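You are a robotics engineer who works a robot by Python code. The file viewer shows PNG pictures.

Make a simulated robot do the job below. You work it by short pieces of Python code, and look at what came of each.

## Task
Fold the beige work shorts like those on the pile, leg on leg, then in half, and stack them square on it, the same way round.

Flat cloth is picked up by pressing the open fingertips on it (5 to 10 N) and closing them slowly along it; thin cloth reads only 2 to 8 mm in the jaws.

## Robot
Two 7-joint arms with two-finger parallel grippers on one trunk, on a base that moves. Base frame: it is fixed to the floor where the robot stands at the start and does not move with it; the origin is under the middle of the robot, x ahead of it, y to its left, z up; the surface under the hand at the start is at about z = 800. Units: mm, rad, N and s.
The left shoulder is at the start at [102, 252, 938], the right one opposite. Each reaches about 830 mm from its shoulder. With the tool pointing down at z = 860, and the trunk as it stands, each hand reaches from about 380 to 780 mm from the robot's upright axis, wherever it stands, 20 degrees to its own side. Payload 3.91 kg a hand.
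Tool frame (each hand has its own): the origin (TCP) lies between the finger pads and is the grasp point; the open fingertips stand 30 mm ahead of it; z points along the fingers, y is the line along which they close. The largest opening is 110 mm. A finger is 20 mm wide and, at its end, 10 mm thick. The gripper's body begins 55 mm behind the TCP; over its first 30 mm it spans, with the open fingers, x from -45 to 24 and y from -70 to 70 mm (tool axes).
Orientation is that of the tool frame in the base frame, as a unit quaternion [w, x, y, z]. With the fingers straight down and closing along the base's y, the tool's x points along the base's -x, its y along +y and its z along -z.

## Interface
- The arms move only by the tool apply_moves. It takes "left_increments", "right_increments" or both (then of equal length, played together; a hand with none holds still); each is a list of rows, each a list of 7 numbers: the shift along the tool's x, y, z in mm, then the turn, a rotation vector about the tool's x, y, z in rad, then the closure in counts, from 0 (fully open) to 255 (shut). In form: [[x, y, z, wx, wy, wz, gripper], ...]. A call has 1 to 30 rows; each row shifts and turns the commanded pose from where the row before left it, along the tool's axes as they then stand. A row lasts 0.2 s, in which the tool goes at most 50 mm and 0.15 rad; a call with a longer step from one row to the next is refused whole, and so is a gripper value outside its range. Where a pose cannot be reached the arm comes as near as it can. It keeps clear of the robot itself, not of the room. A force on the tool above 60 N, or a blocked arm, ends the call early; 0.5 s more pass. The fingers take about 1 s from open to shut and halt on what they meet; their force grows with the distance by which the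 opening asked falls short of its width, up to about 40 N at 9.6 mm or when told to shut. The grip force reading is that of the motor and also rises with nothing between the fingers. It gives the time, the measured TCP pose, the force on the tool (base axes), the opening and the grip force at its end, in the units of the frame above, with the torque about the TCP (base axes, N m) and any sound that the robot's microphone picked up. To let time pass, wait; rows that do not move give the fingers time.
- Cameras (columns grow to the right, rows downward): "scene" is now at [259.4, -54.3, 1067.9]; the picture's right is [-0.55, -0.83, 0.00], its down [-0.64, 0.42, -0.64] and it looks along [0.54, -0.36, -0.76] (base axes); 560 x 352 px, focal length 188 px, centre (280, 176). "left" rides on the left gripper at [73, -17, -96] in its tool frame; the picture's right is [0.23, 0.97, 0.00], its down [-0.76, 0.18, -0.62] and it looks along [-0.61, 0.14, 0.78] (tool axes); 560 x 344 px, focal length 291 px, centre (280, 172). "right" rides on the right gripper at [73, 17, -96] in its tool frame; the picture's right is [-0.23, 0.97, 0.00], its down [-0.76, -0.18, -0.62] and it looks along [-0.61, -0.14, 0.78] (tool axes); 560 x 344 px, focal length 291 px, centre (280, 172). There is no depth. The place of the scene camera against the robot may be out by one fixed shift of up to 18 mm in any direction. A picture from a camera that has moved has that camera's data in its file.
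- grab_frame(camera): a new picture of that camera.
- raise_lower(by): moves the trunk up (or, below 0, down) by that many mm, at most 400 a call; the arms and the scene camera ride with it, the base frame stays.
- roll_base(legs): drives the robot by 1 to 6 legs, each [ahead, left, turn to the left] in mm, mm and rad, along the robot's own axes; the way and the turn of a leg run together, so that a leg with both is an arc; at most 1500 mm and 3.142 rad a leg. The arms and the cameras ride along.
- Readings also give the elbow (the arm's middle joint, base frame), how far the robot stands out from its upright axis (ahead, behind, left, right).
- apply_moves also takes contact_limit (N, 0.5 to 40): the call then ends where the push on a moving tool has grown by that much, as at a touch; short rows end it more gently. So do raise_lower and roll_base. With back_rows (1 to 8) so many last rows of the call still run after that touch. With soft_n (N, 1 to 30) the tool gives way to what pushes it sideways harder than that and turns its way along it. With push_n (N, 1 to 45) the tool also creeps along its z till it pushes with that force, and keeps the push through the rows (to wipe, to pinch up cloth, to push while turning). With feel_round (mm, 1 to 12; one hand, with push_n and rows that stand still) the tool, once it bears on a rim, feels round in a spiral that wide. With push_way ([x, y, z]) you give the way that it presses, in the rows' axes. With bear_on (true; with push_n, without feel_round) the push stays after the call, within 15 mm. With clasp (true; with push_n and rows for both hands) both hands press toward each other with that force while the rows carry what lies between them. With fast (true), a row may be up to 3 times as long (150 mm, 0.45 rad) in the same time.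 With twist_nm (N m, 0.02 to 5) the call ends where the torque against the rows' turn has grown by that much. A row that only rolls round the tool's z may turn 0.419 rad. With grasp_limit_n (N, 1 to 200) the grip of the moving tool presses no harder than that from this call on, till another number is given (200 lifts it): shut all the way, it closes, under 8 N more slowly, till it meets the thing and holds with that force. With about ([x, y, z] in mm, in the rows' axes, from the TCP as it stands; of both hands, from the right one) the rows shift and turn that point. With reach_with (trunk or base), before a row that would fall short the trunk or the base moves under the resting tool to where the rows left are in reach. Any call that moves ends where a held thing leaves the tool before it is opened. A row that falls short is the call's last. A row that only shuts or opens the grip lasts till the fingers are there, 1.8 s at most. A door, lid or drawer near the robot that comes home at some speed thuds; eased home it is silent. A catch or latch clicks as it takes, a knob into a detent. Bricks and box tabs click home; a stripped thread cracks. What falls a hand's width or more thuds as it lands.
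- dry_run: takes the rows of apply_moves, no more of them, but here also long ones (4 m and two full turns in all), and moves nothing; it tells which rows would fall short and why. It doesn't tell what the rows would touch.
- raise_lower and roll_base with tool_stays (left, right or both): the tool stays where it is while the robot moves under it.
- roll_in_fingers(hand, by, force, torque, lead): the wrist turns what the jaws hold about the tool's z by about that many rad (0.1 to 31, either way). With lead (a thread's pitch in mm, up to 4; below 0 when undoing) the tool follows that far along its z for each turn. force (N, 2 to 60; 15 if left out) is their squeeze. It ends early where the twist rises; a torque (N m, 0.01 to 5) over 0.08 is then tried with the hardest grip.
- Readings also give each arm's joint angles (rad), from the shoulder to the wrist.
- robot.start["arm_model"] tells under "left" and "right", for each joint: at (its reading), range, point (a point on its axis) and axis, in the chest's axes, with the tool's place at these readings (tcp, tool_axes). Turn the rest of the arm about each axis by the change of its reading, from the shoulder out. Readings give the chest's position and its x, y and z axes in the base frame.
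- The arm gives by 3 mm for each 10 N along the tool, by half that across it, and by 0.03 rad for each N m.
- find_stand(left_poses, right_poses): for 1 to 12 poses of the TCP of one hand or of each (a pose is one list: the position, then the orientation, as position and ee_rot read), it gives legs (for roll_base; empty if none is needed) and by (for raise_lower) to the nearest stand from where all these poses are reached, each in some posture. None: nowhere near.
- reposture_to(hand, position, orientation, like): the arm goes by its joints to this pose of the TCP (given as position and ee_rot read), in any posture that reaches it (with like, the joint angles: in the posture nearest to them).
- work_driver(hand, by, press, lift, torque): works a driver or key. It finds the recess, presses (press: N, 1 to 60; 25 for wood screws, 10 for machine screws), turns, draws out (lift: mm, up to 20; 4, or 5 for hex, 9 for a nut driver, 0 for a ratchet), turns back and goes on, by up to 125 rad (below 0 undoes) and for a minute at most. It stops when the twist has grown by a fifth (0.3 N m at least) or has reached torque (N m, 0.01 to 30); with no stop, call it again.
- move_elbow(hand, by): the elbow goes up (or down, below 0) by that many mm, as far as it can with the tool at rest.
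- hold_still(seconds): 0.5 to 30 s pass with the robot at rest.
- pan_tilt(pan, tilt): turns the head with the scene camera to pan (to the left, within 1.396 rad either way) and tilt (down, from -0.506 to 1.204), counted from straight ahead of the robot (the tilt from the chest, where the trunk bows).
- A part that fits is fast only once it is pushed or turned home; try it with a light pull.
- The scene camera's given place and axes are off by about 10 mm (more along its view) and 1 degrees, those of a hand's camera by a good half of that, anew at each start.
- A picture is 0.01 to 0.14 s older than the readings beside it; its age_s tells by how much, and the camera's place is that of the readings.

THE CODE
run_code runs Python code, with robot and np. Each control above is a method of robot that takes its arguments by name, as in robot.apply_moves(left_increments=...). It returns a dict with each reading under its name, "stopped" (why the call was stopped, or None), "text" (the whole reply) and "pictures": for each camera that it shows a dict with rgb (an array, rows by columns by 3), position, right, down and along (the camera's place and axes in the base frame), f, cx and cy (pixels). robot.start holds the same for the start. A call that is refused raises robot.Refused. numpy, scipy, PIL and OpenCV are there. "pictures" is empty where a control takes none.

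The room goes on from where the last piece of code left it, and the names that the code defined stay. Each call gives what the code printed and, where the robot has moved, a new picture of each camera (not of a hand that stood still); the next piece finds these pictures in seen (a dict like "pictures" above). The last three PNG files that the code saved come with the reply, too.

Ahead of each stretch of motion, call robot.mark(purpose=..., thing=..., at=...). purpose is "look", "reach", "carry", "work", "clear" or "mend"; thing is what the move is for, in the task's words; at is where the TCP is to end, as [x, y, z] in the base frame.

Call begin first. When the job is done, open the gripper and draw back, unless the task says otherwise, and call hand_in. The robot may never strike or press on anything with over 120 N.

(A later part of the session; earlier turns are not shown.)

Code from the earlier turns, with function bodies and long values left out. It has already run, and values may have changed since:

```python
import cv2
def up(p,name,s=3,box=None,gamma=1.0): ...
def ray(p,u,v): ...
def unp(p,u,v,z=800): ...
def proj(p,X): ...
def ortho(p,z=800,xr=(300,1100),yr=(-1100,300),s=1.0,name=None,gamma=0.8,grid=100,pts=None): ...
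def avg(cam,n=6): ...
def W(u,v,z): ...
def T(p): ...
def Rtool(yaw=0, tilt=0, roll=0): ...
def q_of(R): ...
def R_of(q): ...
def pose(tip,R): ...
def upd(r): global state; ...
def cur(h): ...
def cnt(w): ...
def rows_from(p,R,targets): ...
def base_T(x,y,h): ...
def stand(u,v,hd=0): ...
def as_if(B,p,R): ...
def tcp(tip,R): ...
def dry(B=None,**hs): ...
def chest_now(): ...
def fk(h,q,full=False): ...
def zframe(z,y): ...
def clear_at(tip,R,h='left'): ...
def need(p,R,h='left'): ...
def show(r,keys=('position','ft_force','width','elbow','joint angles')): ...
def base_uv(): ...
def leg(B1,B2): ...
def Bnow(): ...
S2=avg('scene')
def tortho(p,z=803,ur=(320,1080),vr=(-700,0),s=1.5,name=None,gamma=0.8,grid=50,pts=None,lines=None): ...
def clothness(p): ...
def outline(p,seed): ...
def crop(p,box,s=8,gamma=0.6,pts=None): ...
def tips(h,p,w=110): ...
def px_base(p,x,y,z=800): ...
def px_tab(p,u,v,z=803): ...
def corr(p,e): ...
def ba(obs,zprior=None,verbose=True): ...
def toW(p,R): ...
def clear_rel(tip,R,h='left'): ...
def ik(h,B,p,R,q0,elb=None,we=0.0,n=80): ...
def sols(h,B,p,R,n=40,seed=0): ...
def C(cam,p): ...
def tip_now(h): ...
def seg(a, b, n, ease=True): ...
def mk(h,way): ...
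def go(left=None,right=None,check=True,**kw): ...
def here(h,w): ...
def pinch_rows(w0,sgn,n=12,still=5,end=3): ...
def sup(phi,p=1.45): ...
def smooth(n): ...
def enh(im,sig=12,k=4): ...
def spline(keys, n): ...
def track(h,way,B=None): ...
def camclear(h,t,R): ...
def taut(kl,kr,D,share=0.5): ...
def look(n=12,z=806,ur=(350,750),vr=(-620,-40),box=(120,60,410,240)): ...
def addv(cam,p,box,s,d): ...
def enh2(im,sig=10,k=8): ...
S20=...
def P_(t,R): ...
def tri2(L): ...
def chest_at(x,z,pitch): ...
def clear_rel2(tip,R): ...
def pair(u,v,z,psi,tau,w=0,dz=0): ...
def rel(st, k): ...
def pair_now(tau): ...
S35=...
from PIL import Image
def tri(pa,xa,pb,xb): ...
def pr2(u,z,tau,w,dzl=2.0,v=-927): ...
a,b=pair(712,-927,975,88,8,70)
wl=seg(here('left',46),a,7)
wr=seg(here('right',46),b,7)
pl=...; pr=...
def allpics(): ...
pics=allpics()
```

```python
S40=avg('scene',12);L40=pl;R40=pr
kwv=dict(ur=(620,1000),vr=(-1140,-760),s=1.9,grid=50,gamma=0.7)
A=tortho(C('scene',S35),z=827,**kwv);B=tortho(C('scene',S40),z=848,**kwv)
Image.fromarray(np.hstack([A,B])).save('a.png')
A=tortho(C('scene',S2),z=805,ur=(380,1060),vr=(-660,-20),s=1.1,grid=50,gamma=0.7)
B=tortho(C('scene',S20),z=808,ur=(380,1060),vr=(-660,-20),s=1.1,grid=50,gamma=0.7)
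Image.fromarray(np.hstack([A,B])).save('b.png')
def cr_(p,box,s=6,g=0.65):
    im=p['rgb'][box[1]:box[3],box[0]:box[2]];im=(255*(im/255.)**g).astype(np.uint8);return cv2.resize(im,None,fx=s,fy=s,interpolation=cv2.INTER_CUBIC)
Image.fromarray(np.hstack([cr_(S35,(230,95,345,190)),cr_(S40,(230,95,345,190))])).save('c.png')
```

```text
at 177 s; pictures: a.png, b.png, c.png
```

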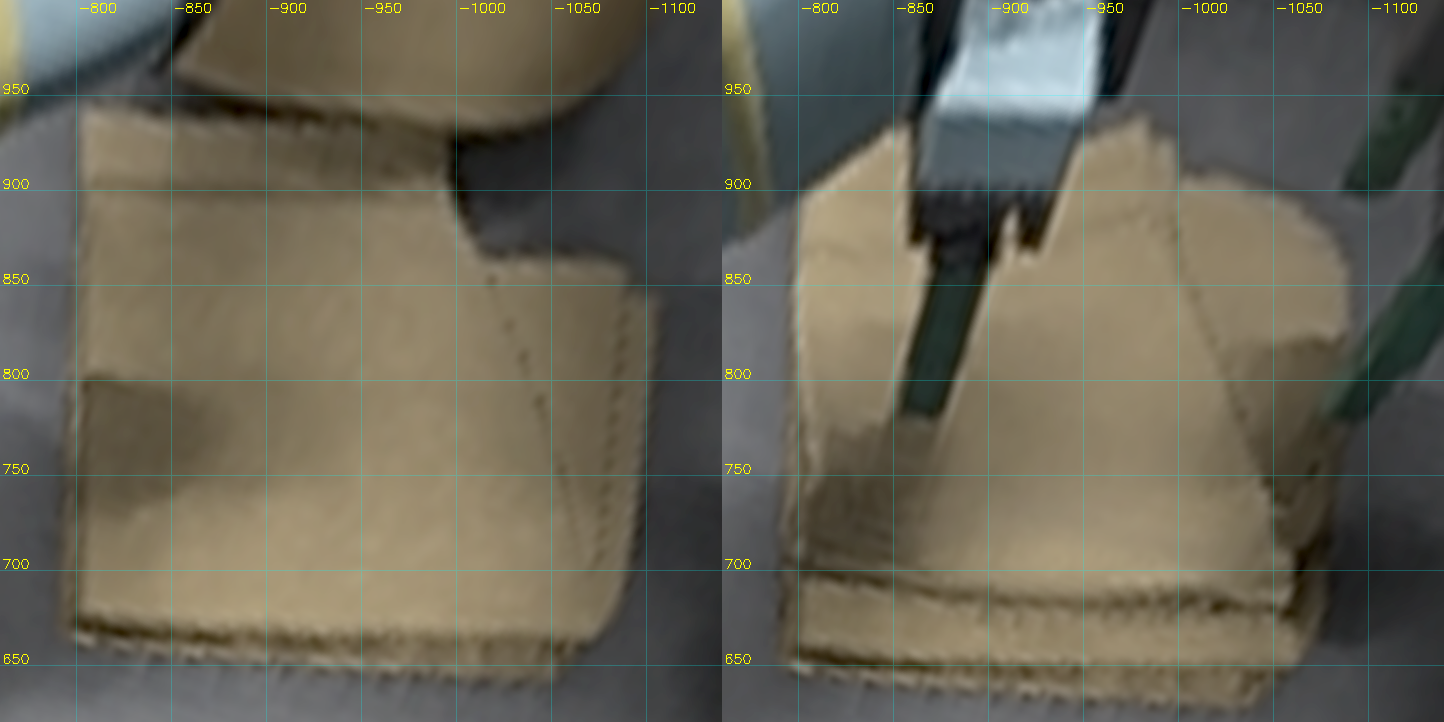

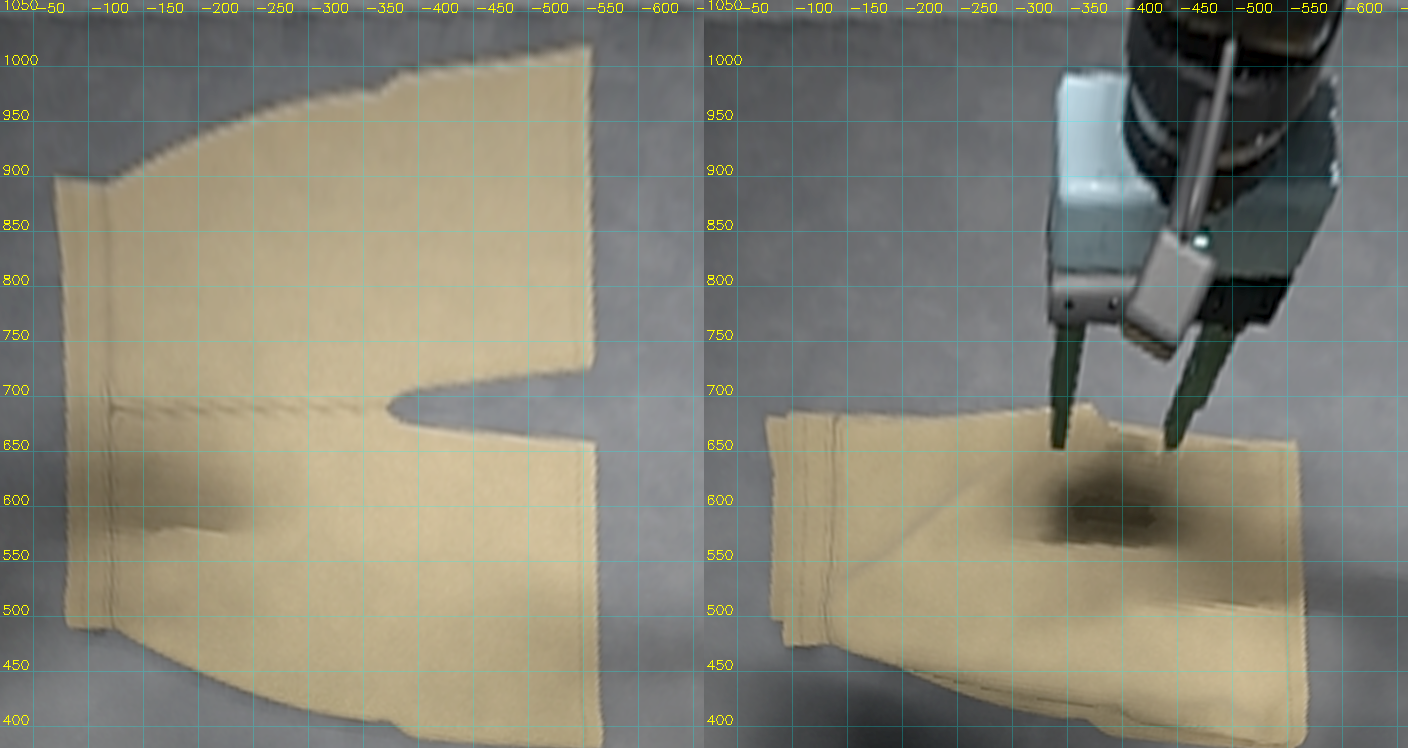

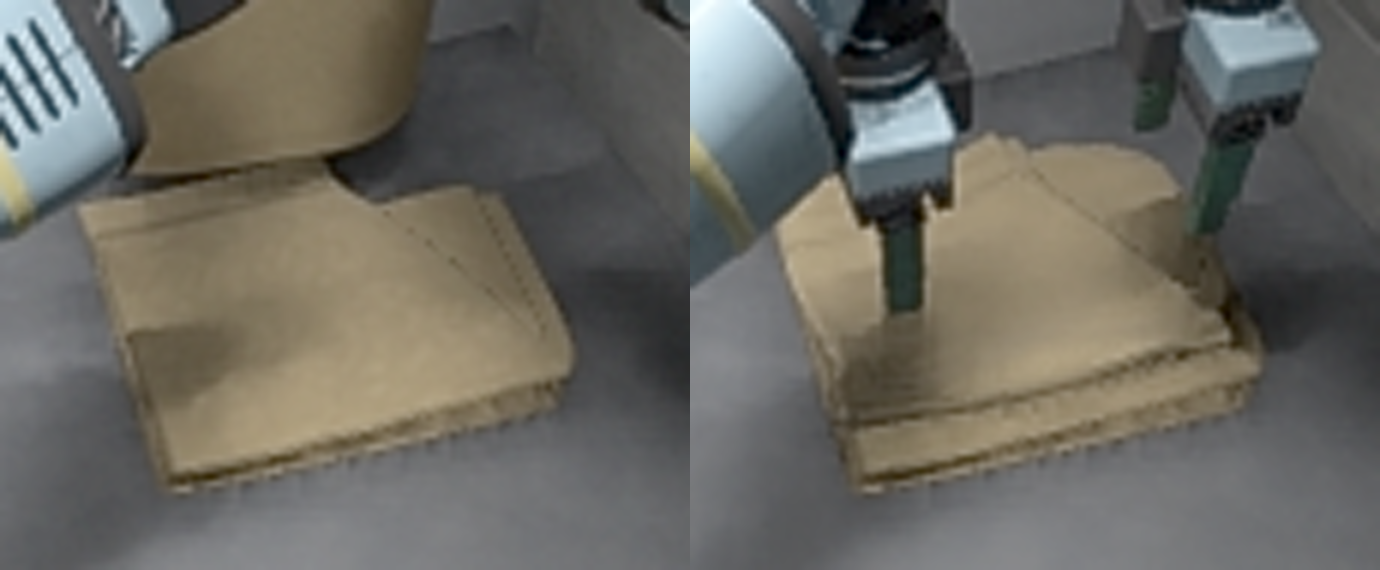

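```python
def pc(P):
    P=np.array(P,float);x,y=P[:,0],P[:,1];c=x*np.roll(y,-1)-np.roll(x,-1)*y;A=c.sum()/2
    return abs(A),np.array([((x+np.roll(x,-1))*c).sum(),((y+np.roll(y,-1))*c).sum()])/(6*A)
def both(a,b):
    A,ca=pc(a);B,cb=pc(b);return (A*ca+B*cb)/(A+B),A,B
print(both([(677,-802),(940,-803),(935,-995),(895,-997),(865,-1012),(700,-1072),(666,-1072)],[(677,-802),(700,-815),(870,-835),(862,-1090),(720,-1082),(666,-1072)]))
print(both([(698,-803),(922,-803),(925,-985),(882,-987),(800,-1025),(683,-1060)],[(698,-803),(745,-803),(755,-820),(920,-835),(905,-1095),(745,-1085),(730,-1068),(683,-1060)]))
cl,cr=C('left',L40),C('right',R40);cs=C('scene',S40)
print('fold left corner',tri(cl,(585/2.4,22/2.4),cr,(820/2.4,530/2.4)))
print('pile near-left',T(unp(cr,862/2.4,487/2.4,827)))
print('fold right corner L/S',tri(cl,(500/2.4,562/2.4),cs,(230+(1232-690)/6,95+340/6)))
print('waist right corner R/S',tri(cr,(278/2.4,330/2.4),cs,(230+(990-690)/6,95+133/6)))
up(L40,'a.png',5,box=(190,0,470,130),gamma=0.55)
up(R40,'b.png',5,box=(60,60,340,240),gamma=0.6)
up(S40,'c.png',12,box=(238,110,335,185),gamma=0.6)
```

```text
(array([ 783.045, -935.391]), np.float64(61483.5), np.float64(50917.5))
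(array([ 800.448, -934.826]), np.float64(50336.0), np.float64(58664.5))
fold left corner (array([ 700.064, -806.573,  854.78 ]), np.float64(0.09833877810191399))
pile near-left [ 676.441 -806.62   827.   ]
fold right corner L/S (array([  684.065, -1060.12 ,   850.348]), np.float64(8.527438195894014))
waist right corner R/S (array([ 921.208, -975.339,  859.68 ]), np.float64(3.278153894453782))
at 177 s; pictures: a.png, b.png, c.png
```

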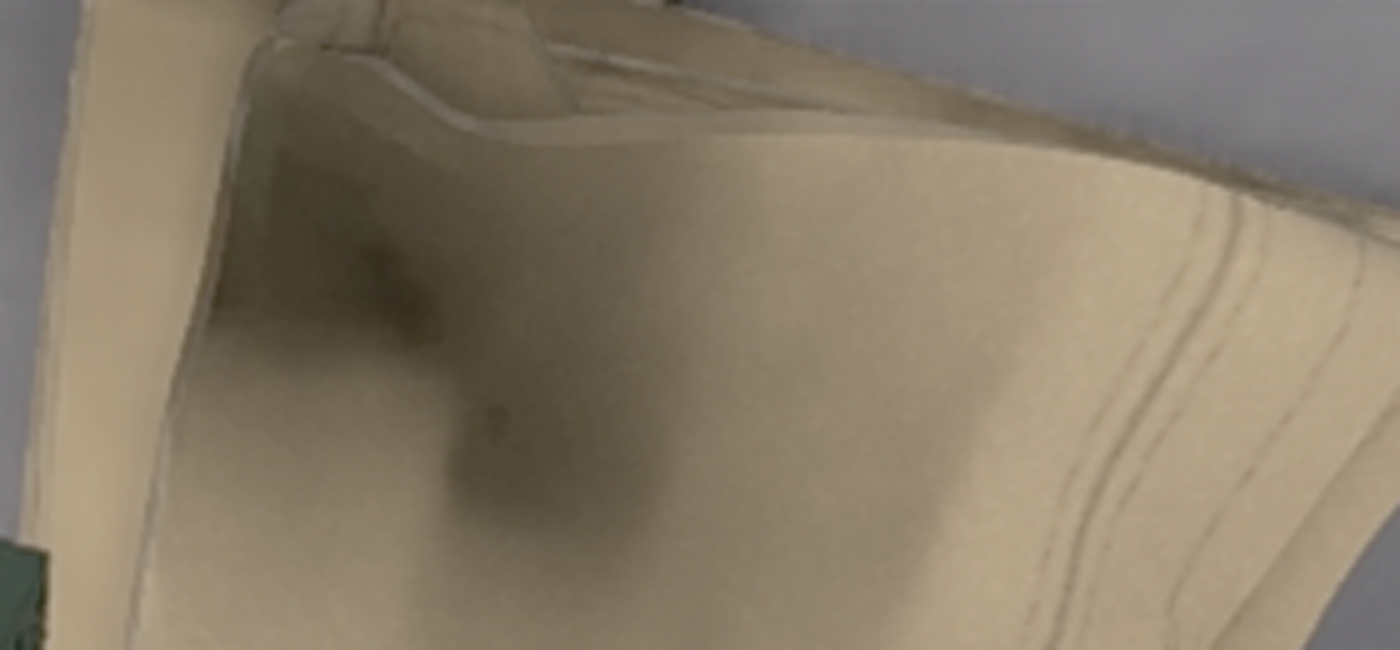

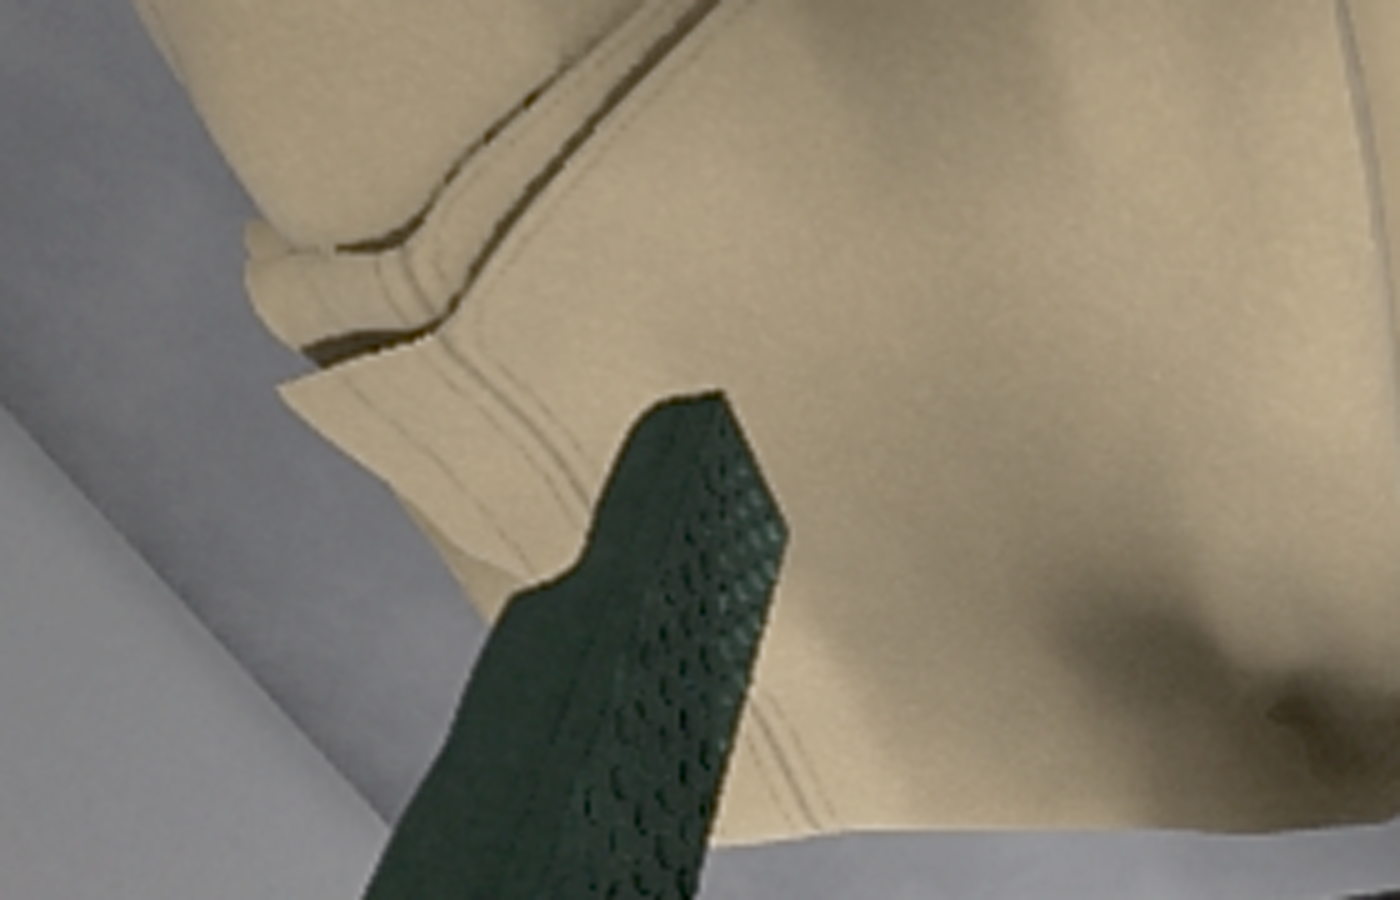

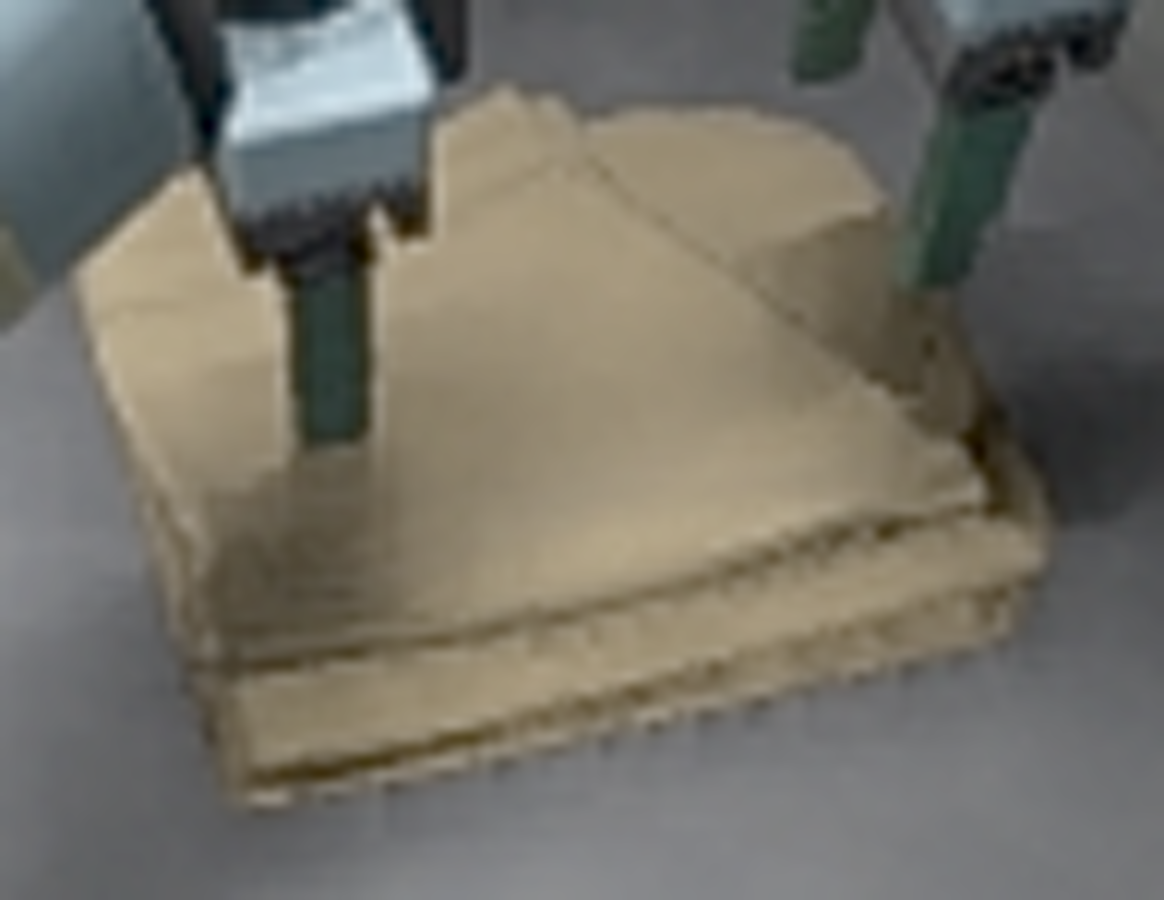

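```python
for tgt,yaw,tau in (((620,-980,1030),88,0),((600,-930,1030),80,0),((600,-940,1030),70,-5),((620,-960,1030),60,0)):
    e=(np.array(tgt,float),Rtool(yaw,0,-tau),110)
    wr=seg(here('right',70),e,8);tk=track('right',wr)
    print(tgt,yaw,tau,min(t[1][1] for t in tk),tk[-1],robot.dry_run(right_increments=mk('right',wr))['text'])
for tgt,yaw in (((620,-660,1020),-92),((620,-680,1020),-70)):
    e=(np.array(tgt,float),Rtool(yaw,0,0),110)
    wl=seg(here('left',71),e,8);tk=track('left',wl)
    print(tgt,yaw,tk[-1],robot.dry_run(left_increments=mk('left',wl))['text'])
```

```text
(620, -980, 1030) 88 0 -1163.0 (np.True_, array([  384., -1163.,  1327.]), array([ 620., -980., 1250.]), 1156) every row is in reach
(600, -930, 1030) 80 0 -1147.0 (np.True_, array([  396., -1145.,  1336.]), array([ 600., -930., 1250.]), 1156) every row is in reach
(600, -940, 1030) 70 -5 -1146.0 (np.True_, array([  397., -1146.,  1330.]), array([ 618., -947., 1249.]), 1156) every row is in reach
(620, -960, 1030) 60 0 -1150.0 (np.True_, array([  392., -1150.,  1334.]), array([ 620., -960., 1250.]), 1156) every row is in reach
(620, -660, 1020) -92 (np.True_, array([ 539., -388., 1119.]), array([ 620., -660., 1240.]), 1146) every row is in reach
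(620, -680, 1020) -70 (np.True_, array([ 543., -406., 1120.]), array([ 620., -680., 1240.]), 1146) every row is in reach
at 177 s; pictures: scene
```

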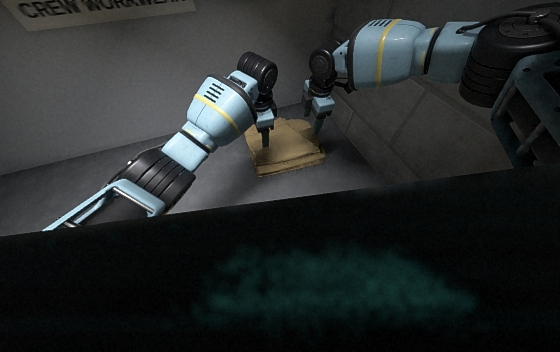

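```python
Lp=[(275,45),(380,62),(440,110),(490,135),(560,142),(700,135),(850,132),(1000,145),(1150,175),(1240,195)]
Lp=[(190+x/5,y/5) for x,y in Lp]
im=R40['rgb'].astype(float);m=cv2.GaussianBlur(im[...,0]-im[...,2],(0,0),0.7)
sil=[]
for x in range(206,341,2):
    col=m[205:232,x];th=0.5*(col[:5].mean()+col[-2:].mean());i=np.where(col>th)[0].max()
    if i+1<len(col): sil.append((x,205+i+(col[i]-th)/(col[i]-col[i+1])))
for a in Lp:
    res=[tri(cl,a,cr,s) for s in sil];b=min(res,key=lambda t:t[1]);print(np.round(a),b[0].round(),round(b[1],1))
```

```text
[245.   9.] [ 702. -806.  856.] 1.3
[266.  12.] [ 715. -805.  858.] 1.0
[278.  22.] [ 725. -809.  862.] 0.8
[288.  27.] [ 732. -811.  864.] 1.3
[302.  28.] [ 744. -810.  863.] 0.8
[330.  27.] [ 766. -807.  856.] 0.1
[360.  26.] [ 792. -804.  851.] 0.8
[390.  29.] [ 820. -802.  847.] 0.3
[420.  35.] [ 850. -802.  844.] 0.6
[438.  39.] [ 869. -803.  844.] 0.9
at 177 s; pictures: none, as the robot has not moved
```

```python
Rl=Rtool(-92,0,2)
eL=(np.array([738,-820,874.]),Rl,16)
eR=(np.array([605,-955,1030.]),Rtool(80,0,0),110)
wl=seg(here('left',71),eL,8);wr=seg(here('right',70),eR,8)
tk=track('right',wr);print(min(t[1][1] for t in tk))
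assert min(t[1][1] for t in tk)>-1166
robot.mark(purpose="reach",thing="raised corner of the stacked shorts",at=list(map(float,tcp(W(*eL[0]),Rl))))
r=go(wl,wr)
if r is not None and not r['stopped']:
    Lb=r['pictures']['left']
    robot.mark(purpose="work",thing="pat the corner of the stacked shorts flat",at=list(map(float,tcp(W(738,-820,841),Rl))))
    r=go(seg(here('left',16),(np.array([738,-820,840.]),Rl,16),8,ease=False),contact_limit=7)
    pl=avg('left',3);up(Lb,'a.png',2.4,gamma=0.7);up(pl,'b.png',2.4,gamma=0.7)
    pr=avg('right',3);up(pr,'c.png',2.4,gamma=0.6)
```

```text
-1157.0
t 179.4 stopped: None base [333.3, -643.6, 0.032]
  left tip(uvz) [ 736.7 -820.4  873.1] F [0.0, -0.5, 0.5] w 16.1 gf 0.1 elbow [ 503. -611. 1117.] q [1.265, -0.195, -0.82, 0.597, 0.599, -1.545, -0.796]
  right tip(uvz) [ 604.1 -955.2 1028.6] F [0.2, -0.3, 0.1] w 110.0 gf 0.0 elbow [  385. -1154.  1336.] q [2.084, 0.508, -2.039, 1.669, 1.84, -1.257, -0.555]
  ["left joints allow a turn about the tool's z of: [2.269, -3.491]", "right joints allow a turn about the tool's z of: [3.665, -2.443]"]
Traceback (most recent call last):
  File "code92", line 10, in <module>
    Lb=r['pictures']['left']
       ~~~~~~~~~~~~~^^^^^^^^
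KeyError: 'left'
at 179 s; pictures: scene, right, left
```

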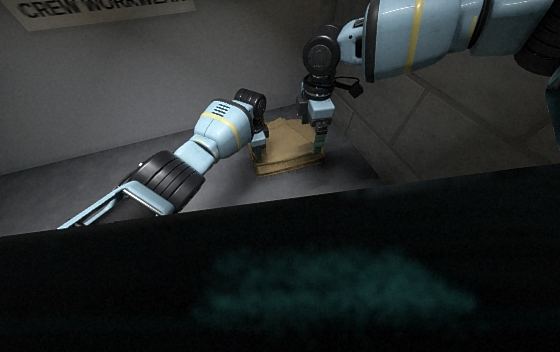

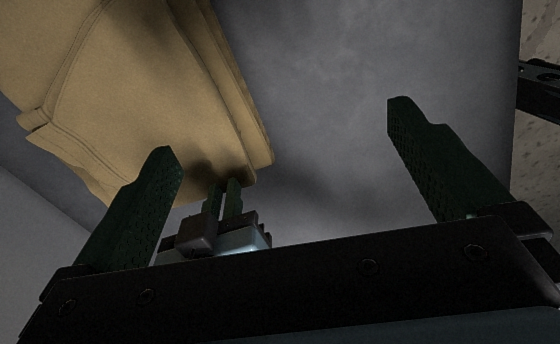

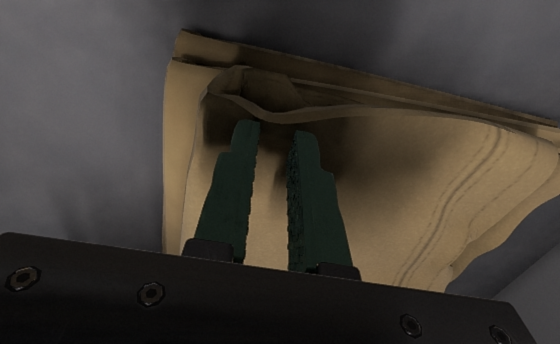

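```python
L41=avg('left',6);R41=avg('right',6)
up(L41,'a.png',6,box=(160,20,390,150),gamma=0.45);up(R41,'b.png',4,box=(0,0,320,260),gamma=0.6)
```

```text
at 179 s; pictures: a.png, b.png
```

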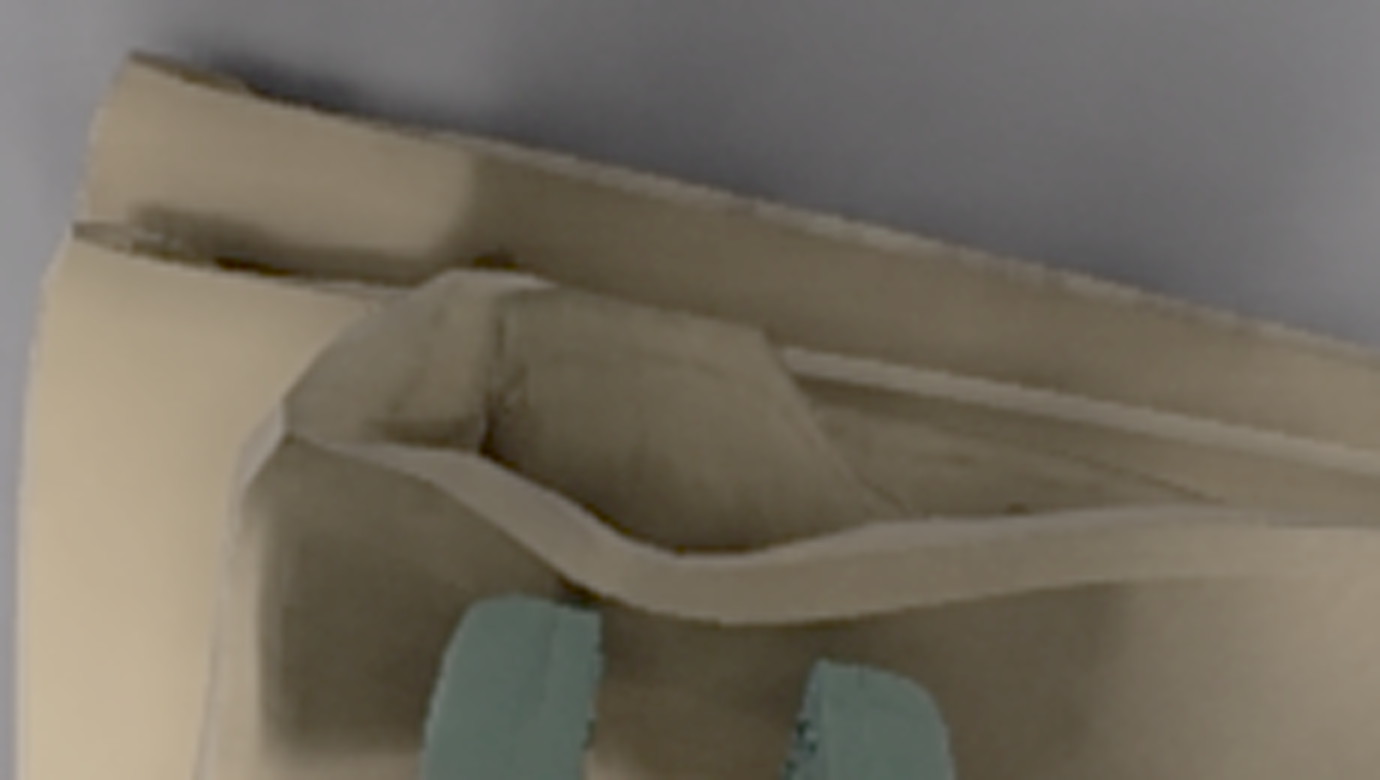

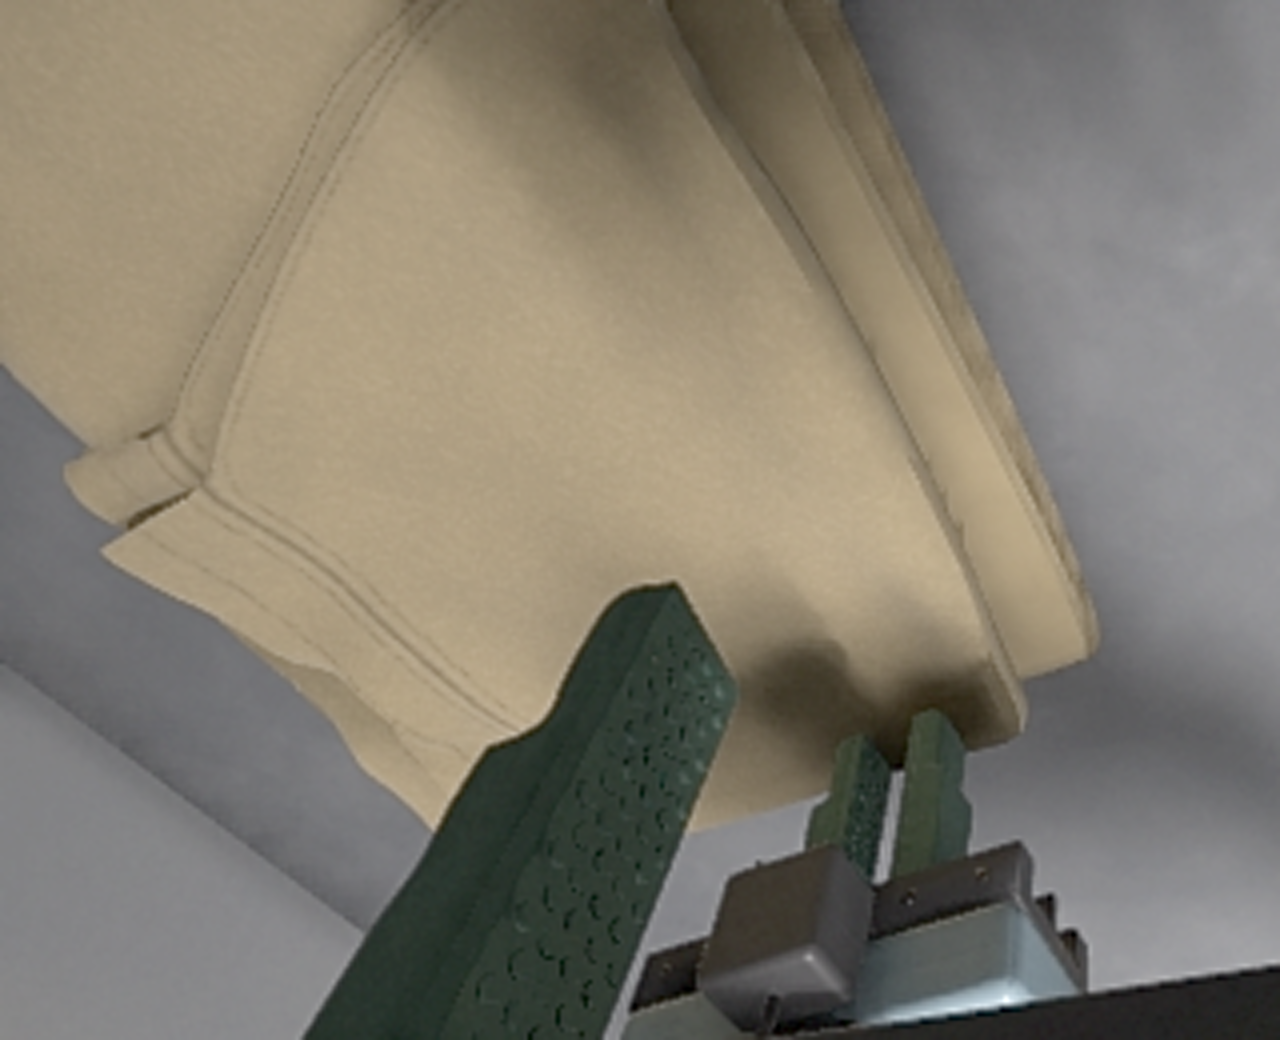

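```python
robot.mark(purpose="work",thing="pat the corner of the stacked shorts flat",at=list(map(float,tcp(W(736,-819,841),Rl))))
r=go(seg(here('left',16),(np.array([736,-819,840.]),Rl,16),8,ease=False),contact_limit=6)
L42=avg('left',4);R42=avg('right',4)
up(L42,'a.png',2.4,gamma=0.5);up(R42,'b.png',4,box=(0,0,320,260),gamma=0.6)
```

```text
t 181.6 stopped: stopped in row 8 (left hand): the force on the tool changed by as much as was asked; the commanded pose now lies on the row's line, as far along as the tool got base [333.3, -643.7, 0.032]
  left tip(uvz) [ 736.9 -818.8  848.6] F [-0.8, -0.6, 3.2] w 16.1 gf 0.4 elbow [ 499. -624. 1123.] q [1.281, -0.241, -0.815, 0.445, 0.595, -1.454, -0.843]
  right tip(uvz) [ 603.9 -955.1 1028.4] F [0.2, -0.4, 0.0] w 110.0 gf 0.0 elbow [  385. -1154.  1336.] q [2.084, 0.508, -2.039, 1.667, 1.841, -1.257, -0.557]
  ["left joints allow a turn about the tool's z of: [2.094, -3.665]", "stopped in row 8 (left hand): the force on the tool changed by as much as was asked; the commanded pose now lies on the row's line, as far along as the tool got"]
at 182 s; pictures: scene, left, a.png, b.png
```

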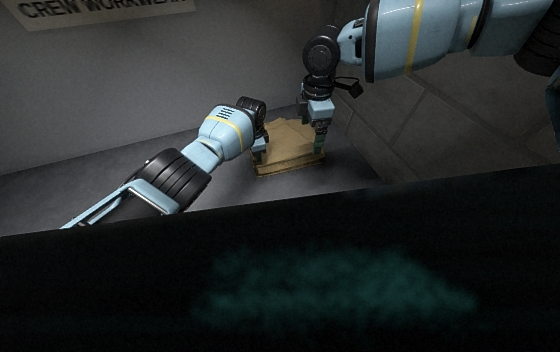

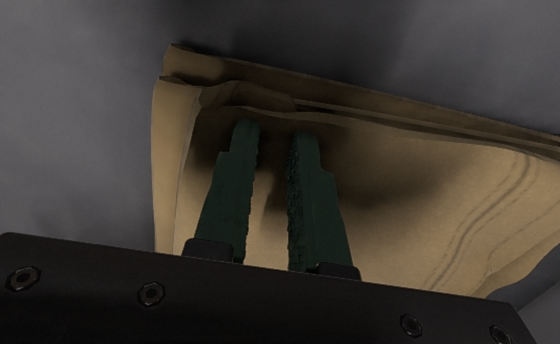

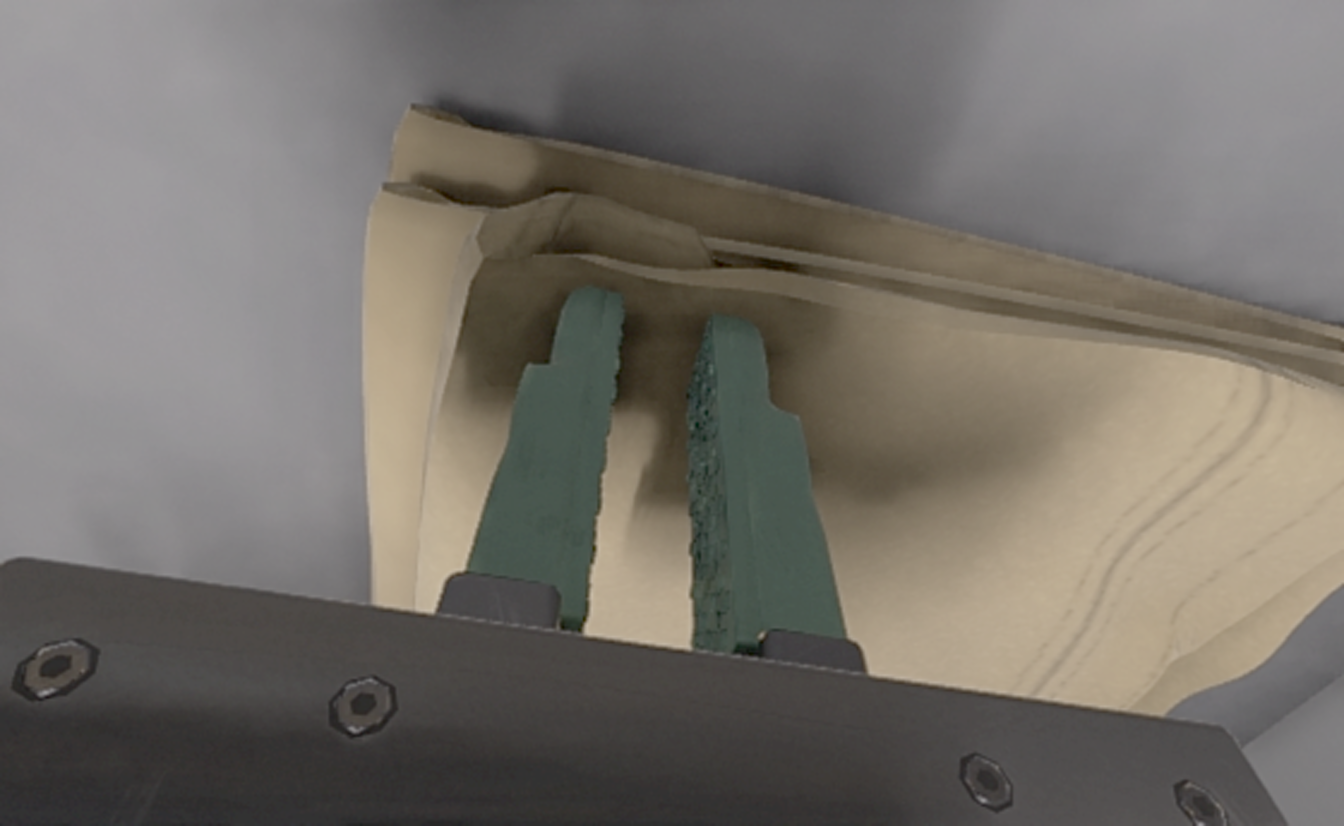

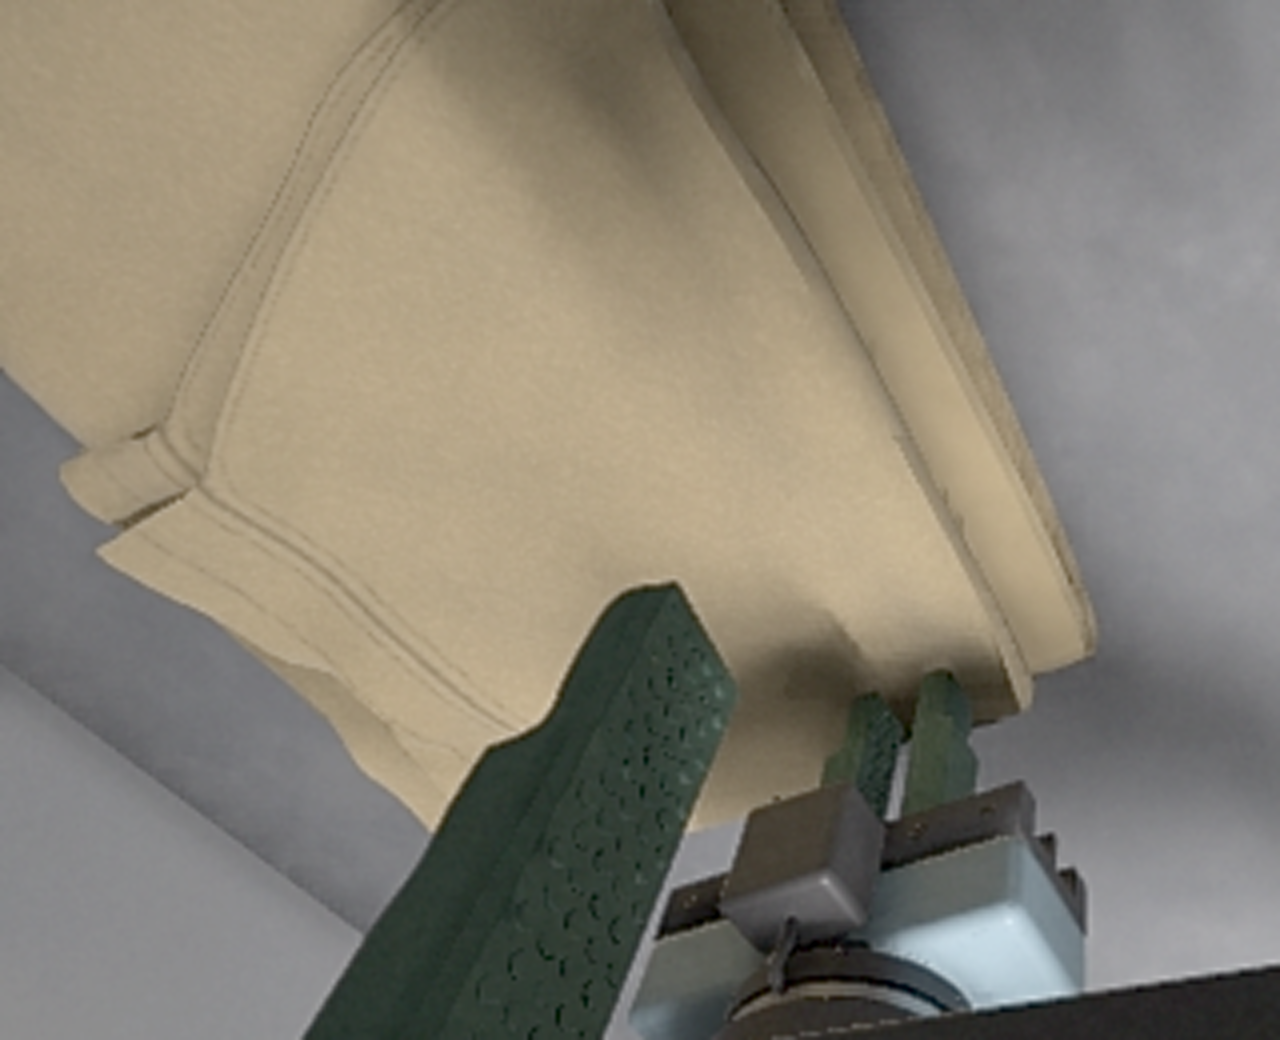

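```python
t0,_=tip_now('left')
K=np.array([(*t0,-92,16),(735,-817,890,-92,20),(700,-770,965,-88,70),(620,-680,1020,-80,110)])
wl=[(k[:3],Rtool(k[3],0,2),k[4]) for k in spline(K,12)]
robot.mark(purpose="clear",thing="left hand back from the stacked shorts",at=list(map(float,tcp(W(620,-680,1020),wl[-1][1]))))
r=go(wl)
S43=avg('scene',12);L43=avg('left',4);R43=avg('right',4)
Image.fromarray(np.hstack([cr_(S35,(230,95,345,190)),cr_(S43,(230,95,345,190))])).save('a.png')
up(L43,'b.png',2.4,gamma=0.6);up(R43,'c.png',4,box=(0,0,320,260),gamma=0.6)
```

```text
t 184.5 stopped: None base [333.3, -643.7, 0.032]
  left tip(uvz) [ 619.8 -678.8 1018.3] F [0.0, -0.4, 0.3] w 107.5 gf 0.1 elbow [ 538. -399. 1131.] q [1.309, 0.469, -1.045, 1.847, 1.21, -1.957, 0.003]
  right tip(uvz) [ 604.3 -955.4 1028.5] F [0.2, -0.3, 0.1] w 110.0 gf 0.2 elbow [  385. -1154.  1336.] q [2.084, 0.508, -2.039, 1.667, 1.841, -1.257, -0.557]
  ["left joints allow a turn about the tool's z of: [2.967, -2.967]"]
at 185 s; pictures: scene, left, a.png, b.png, c.png
```

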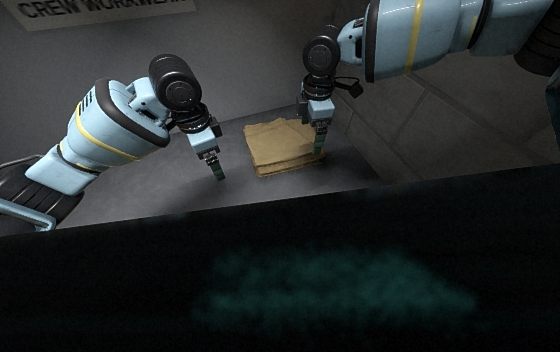

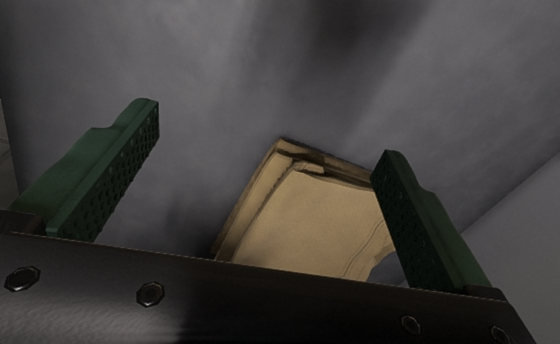

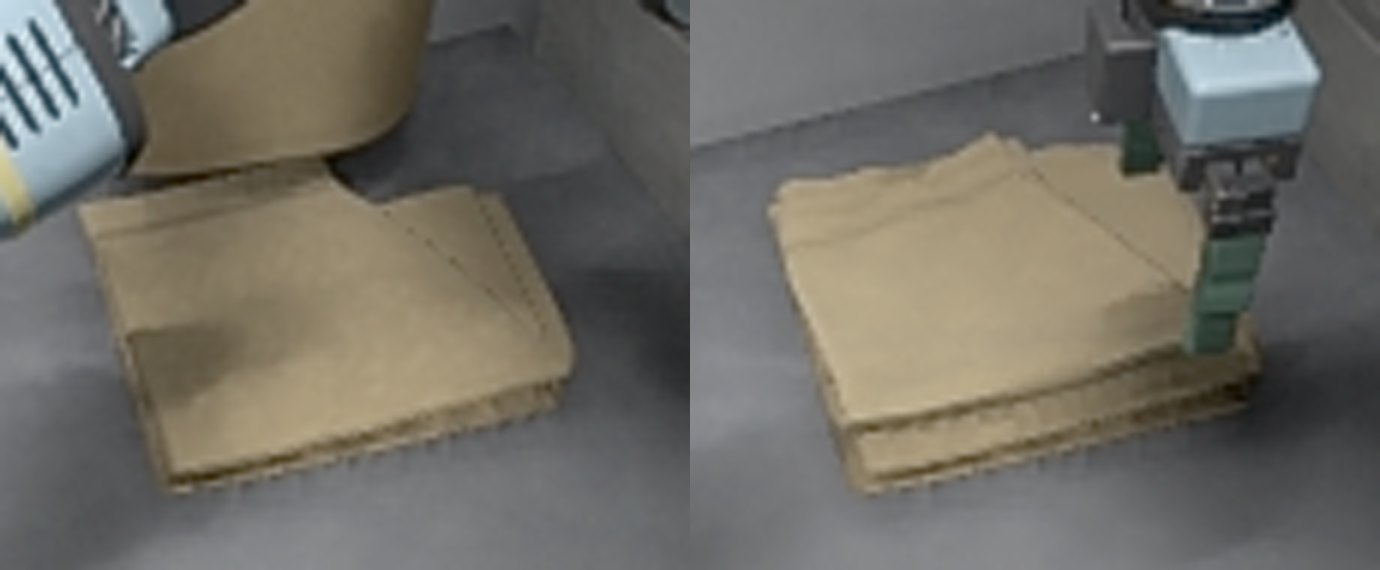

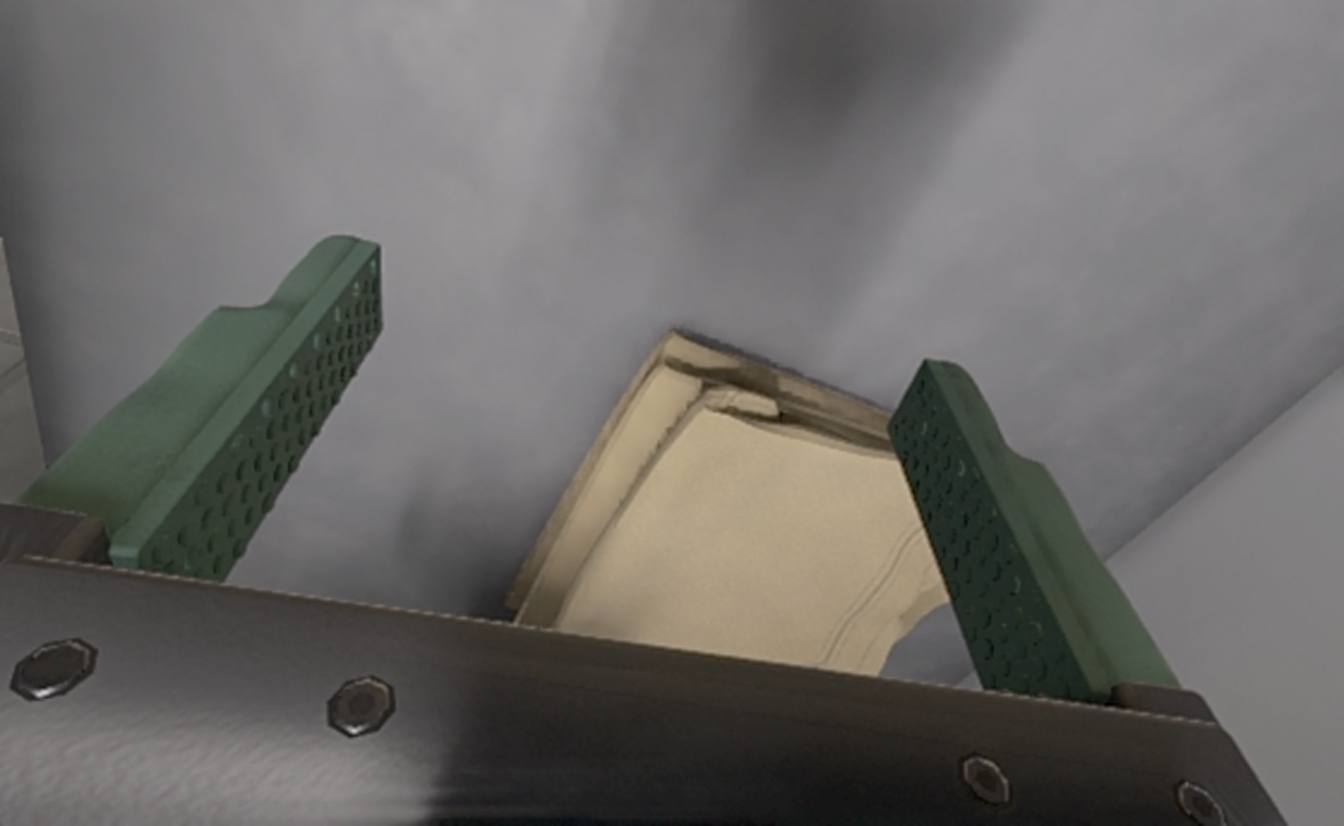

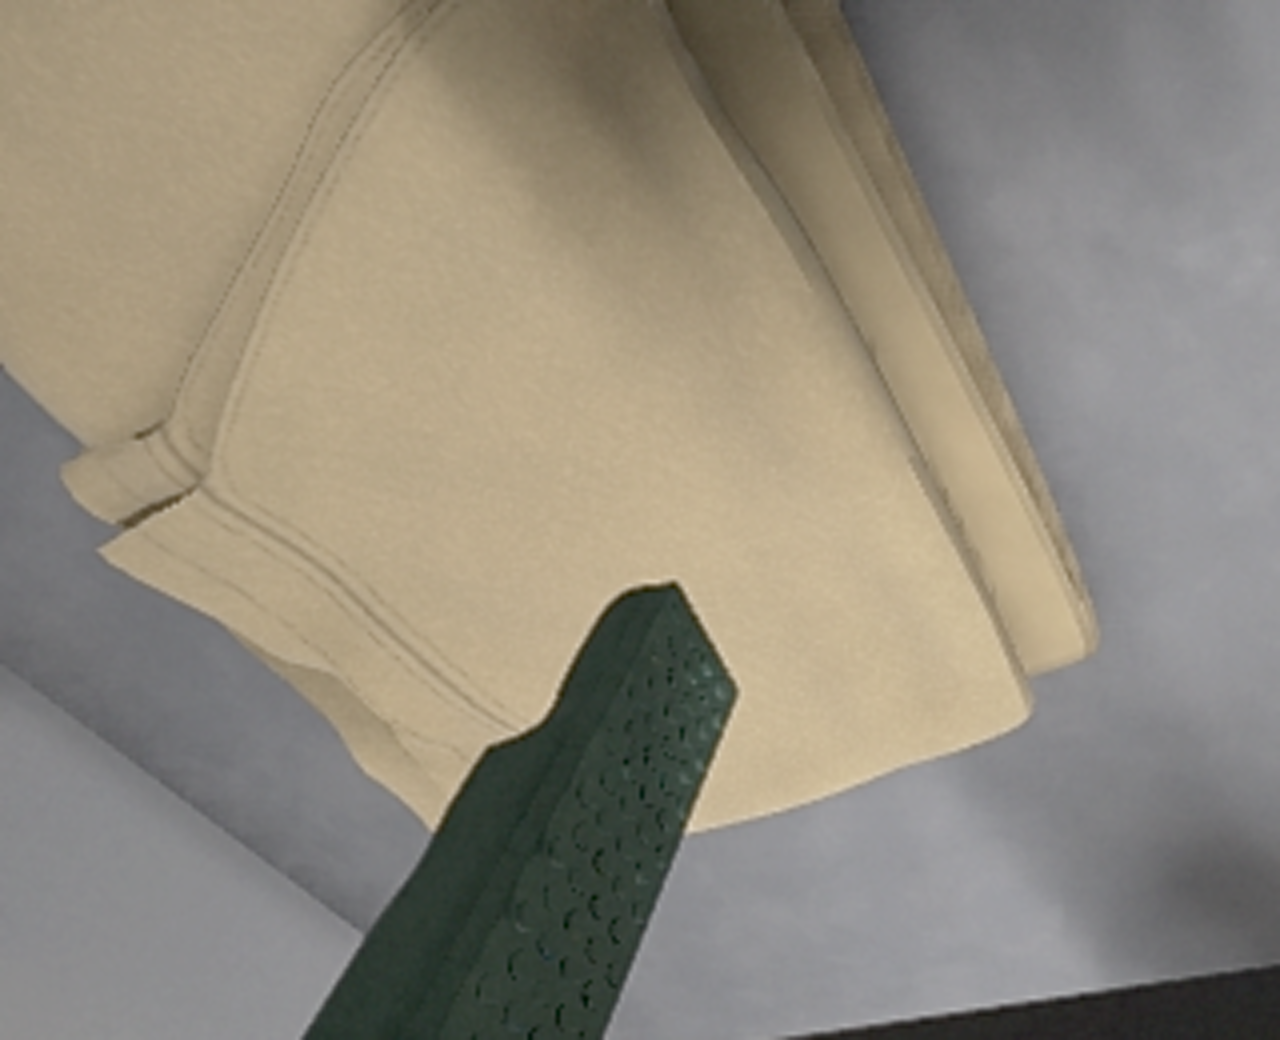

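Request:
hand_in()

```text
Handed in.
```

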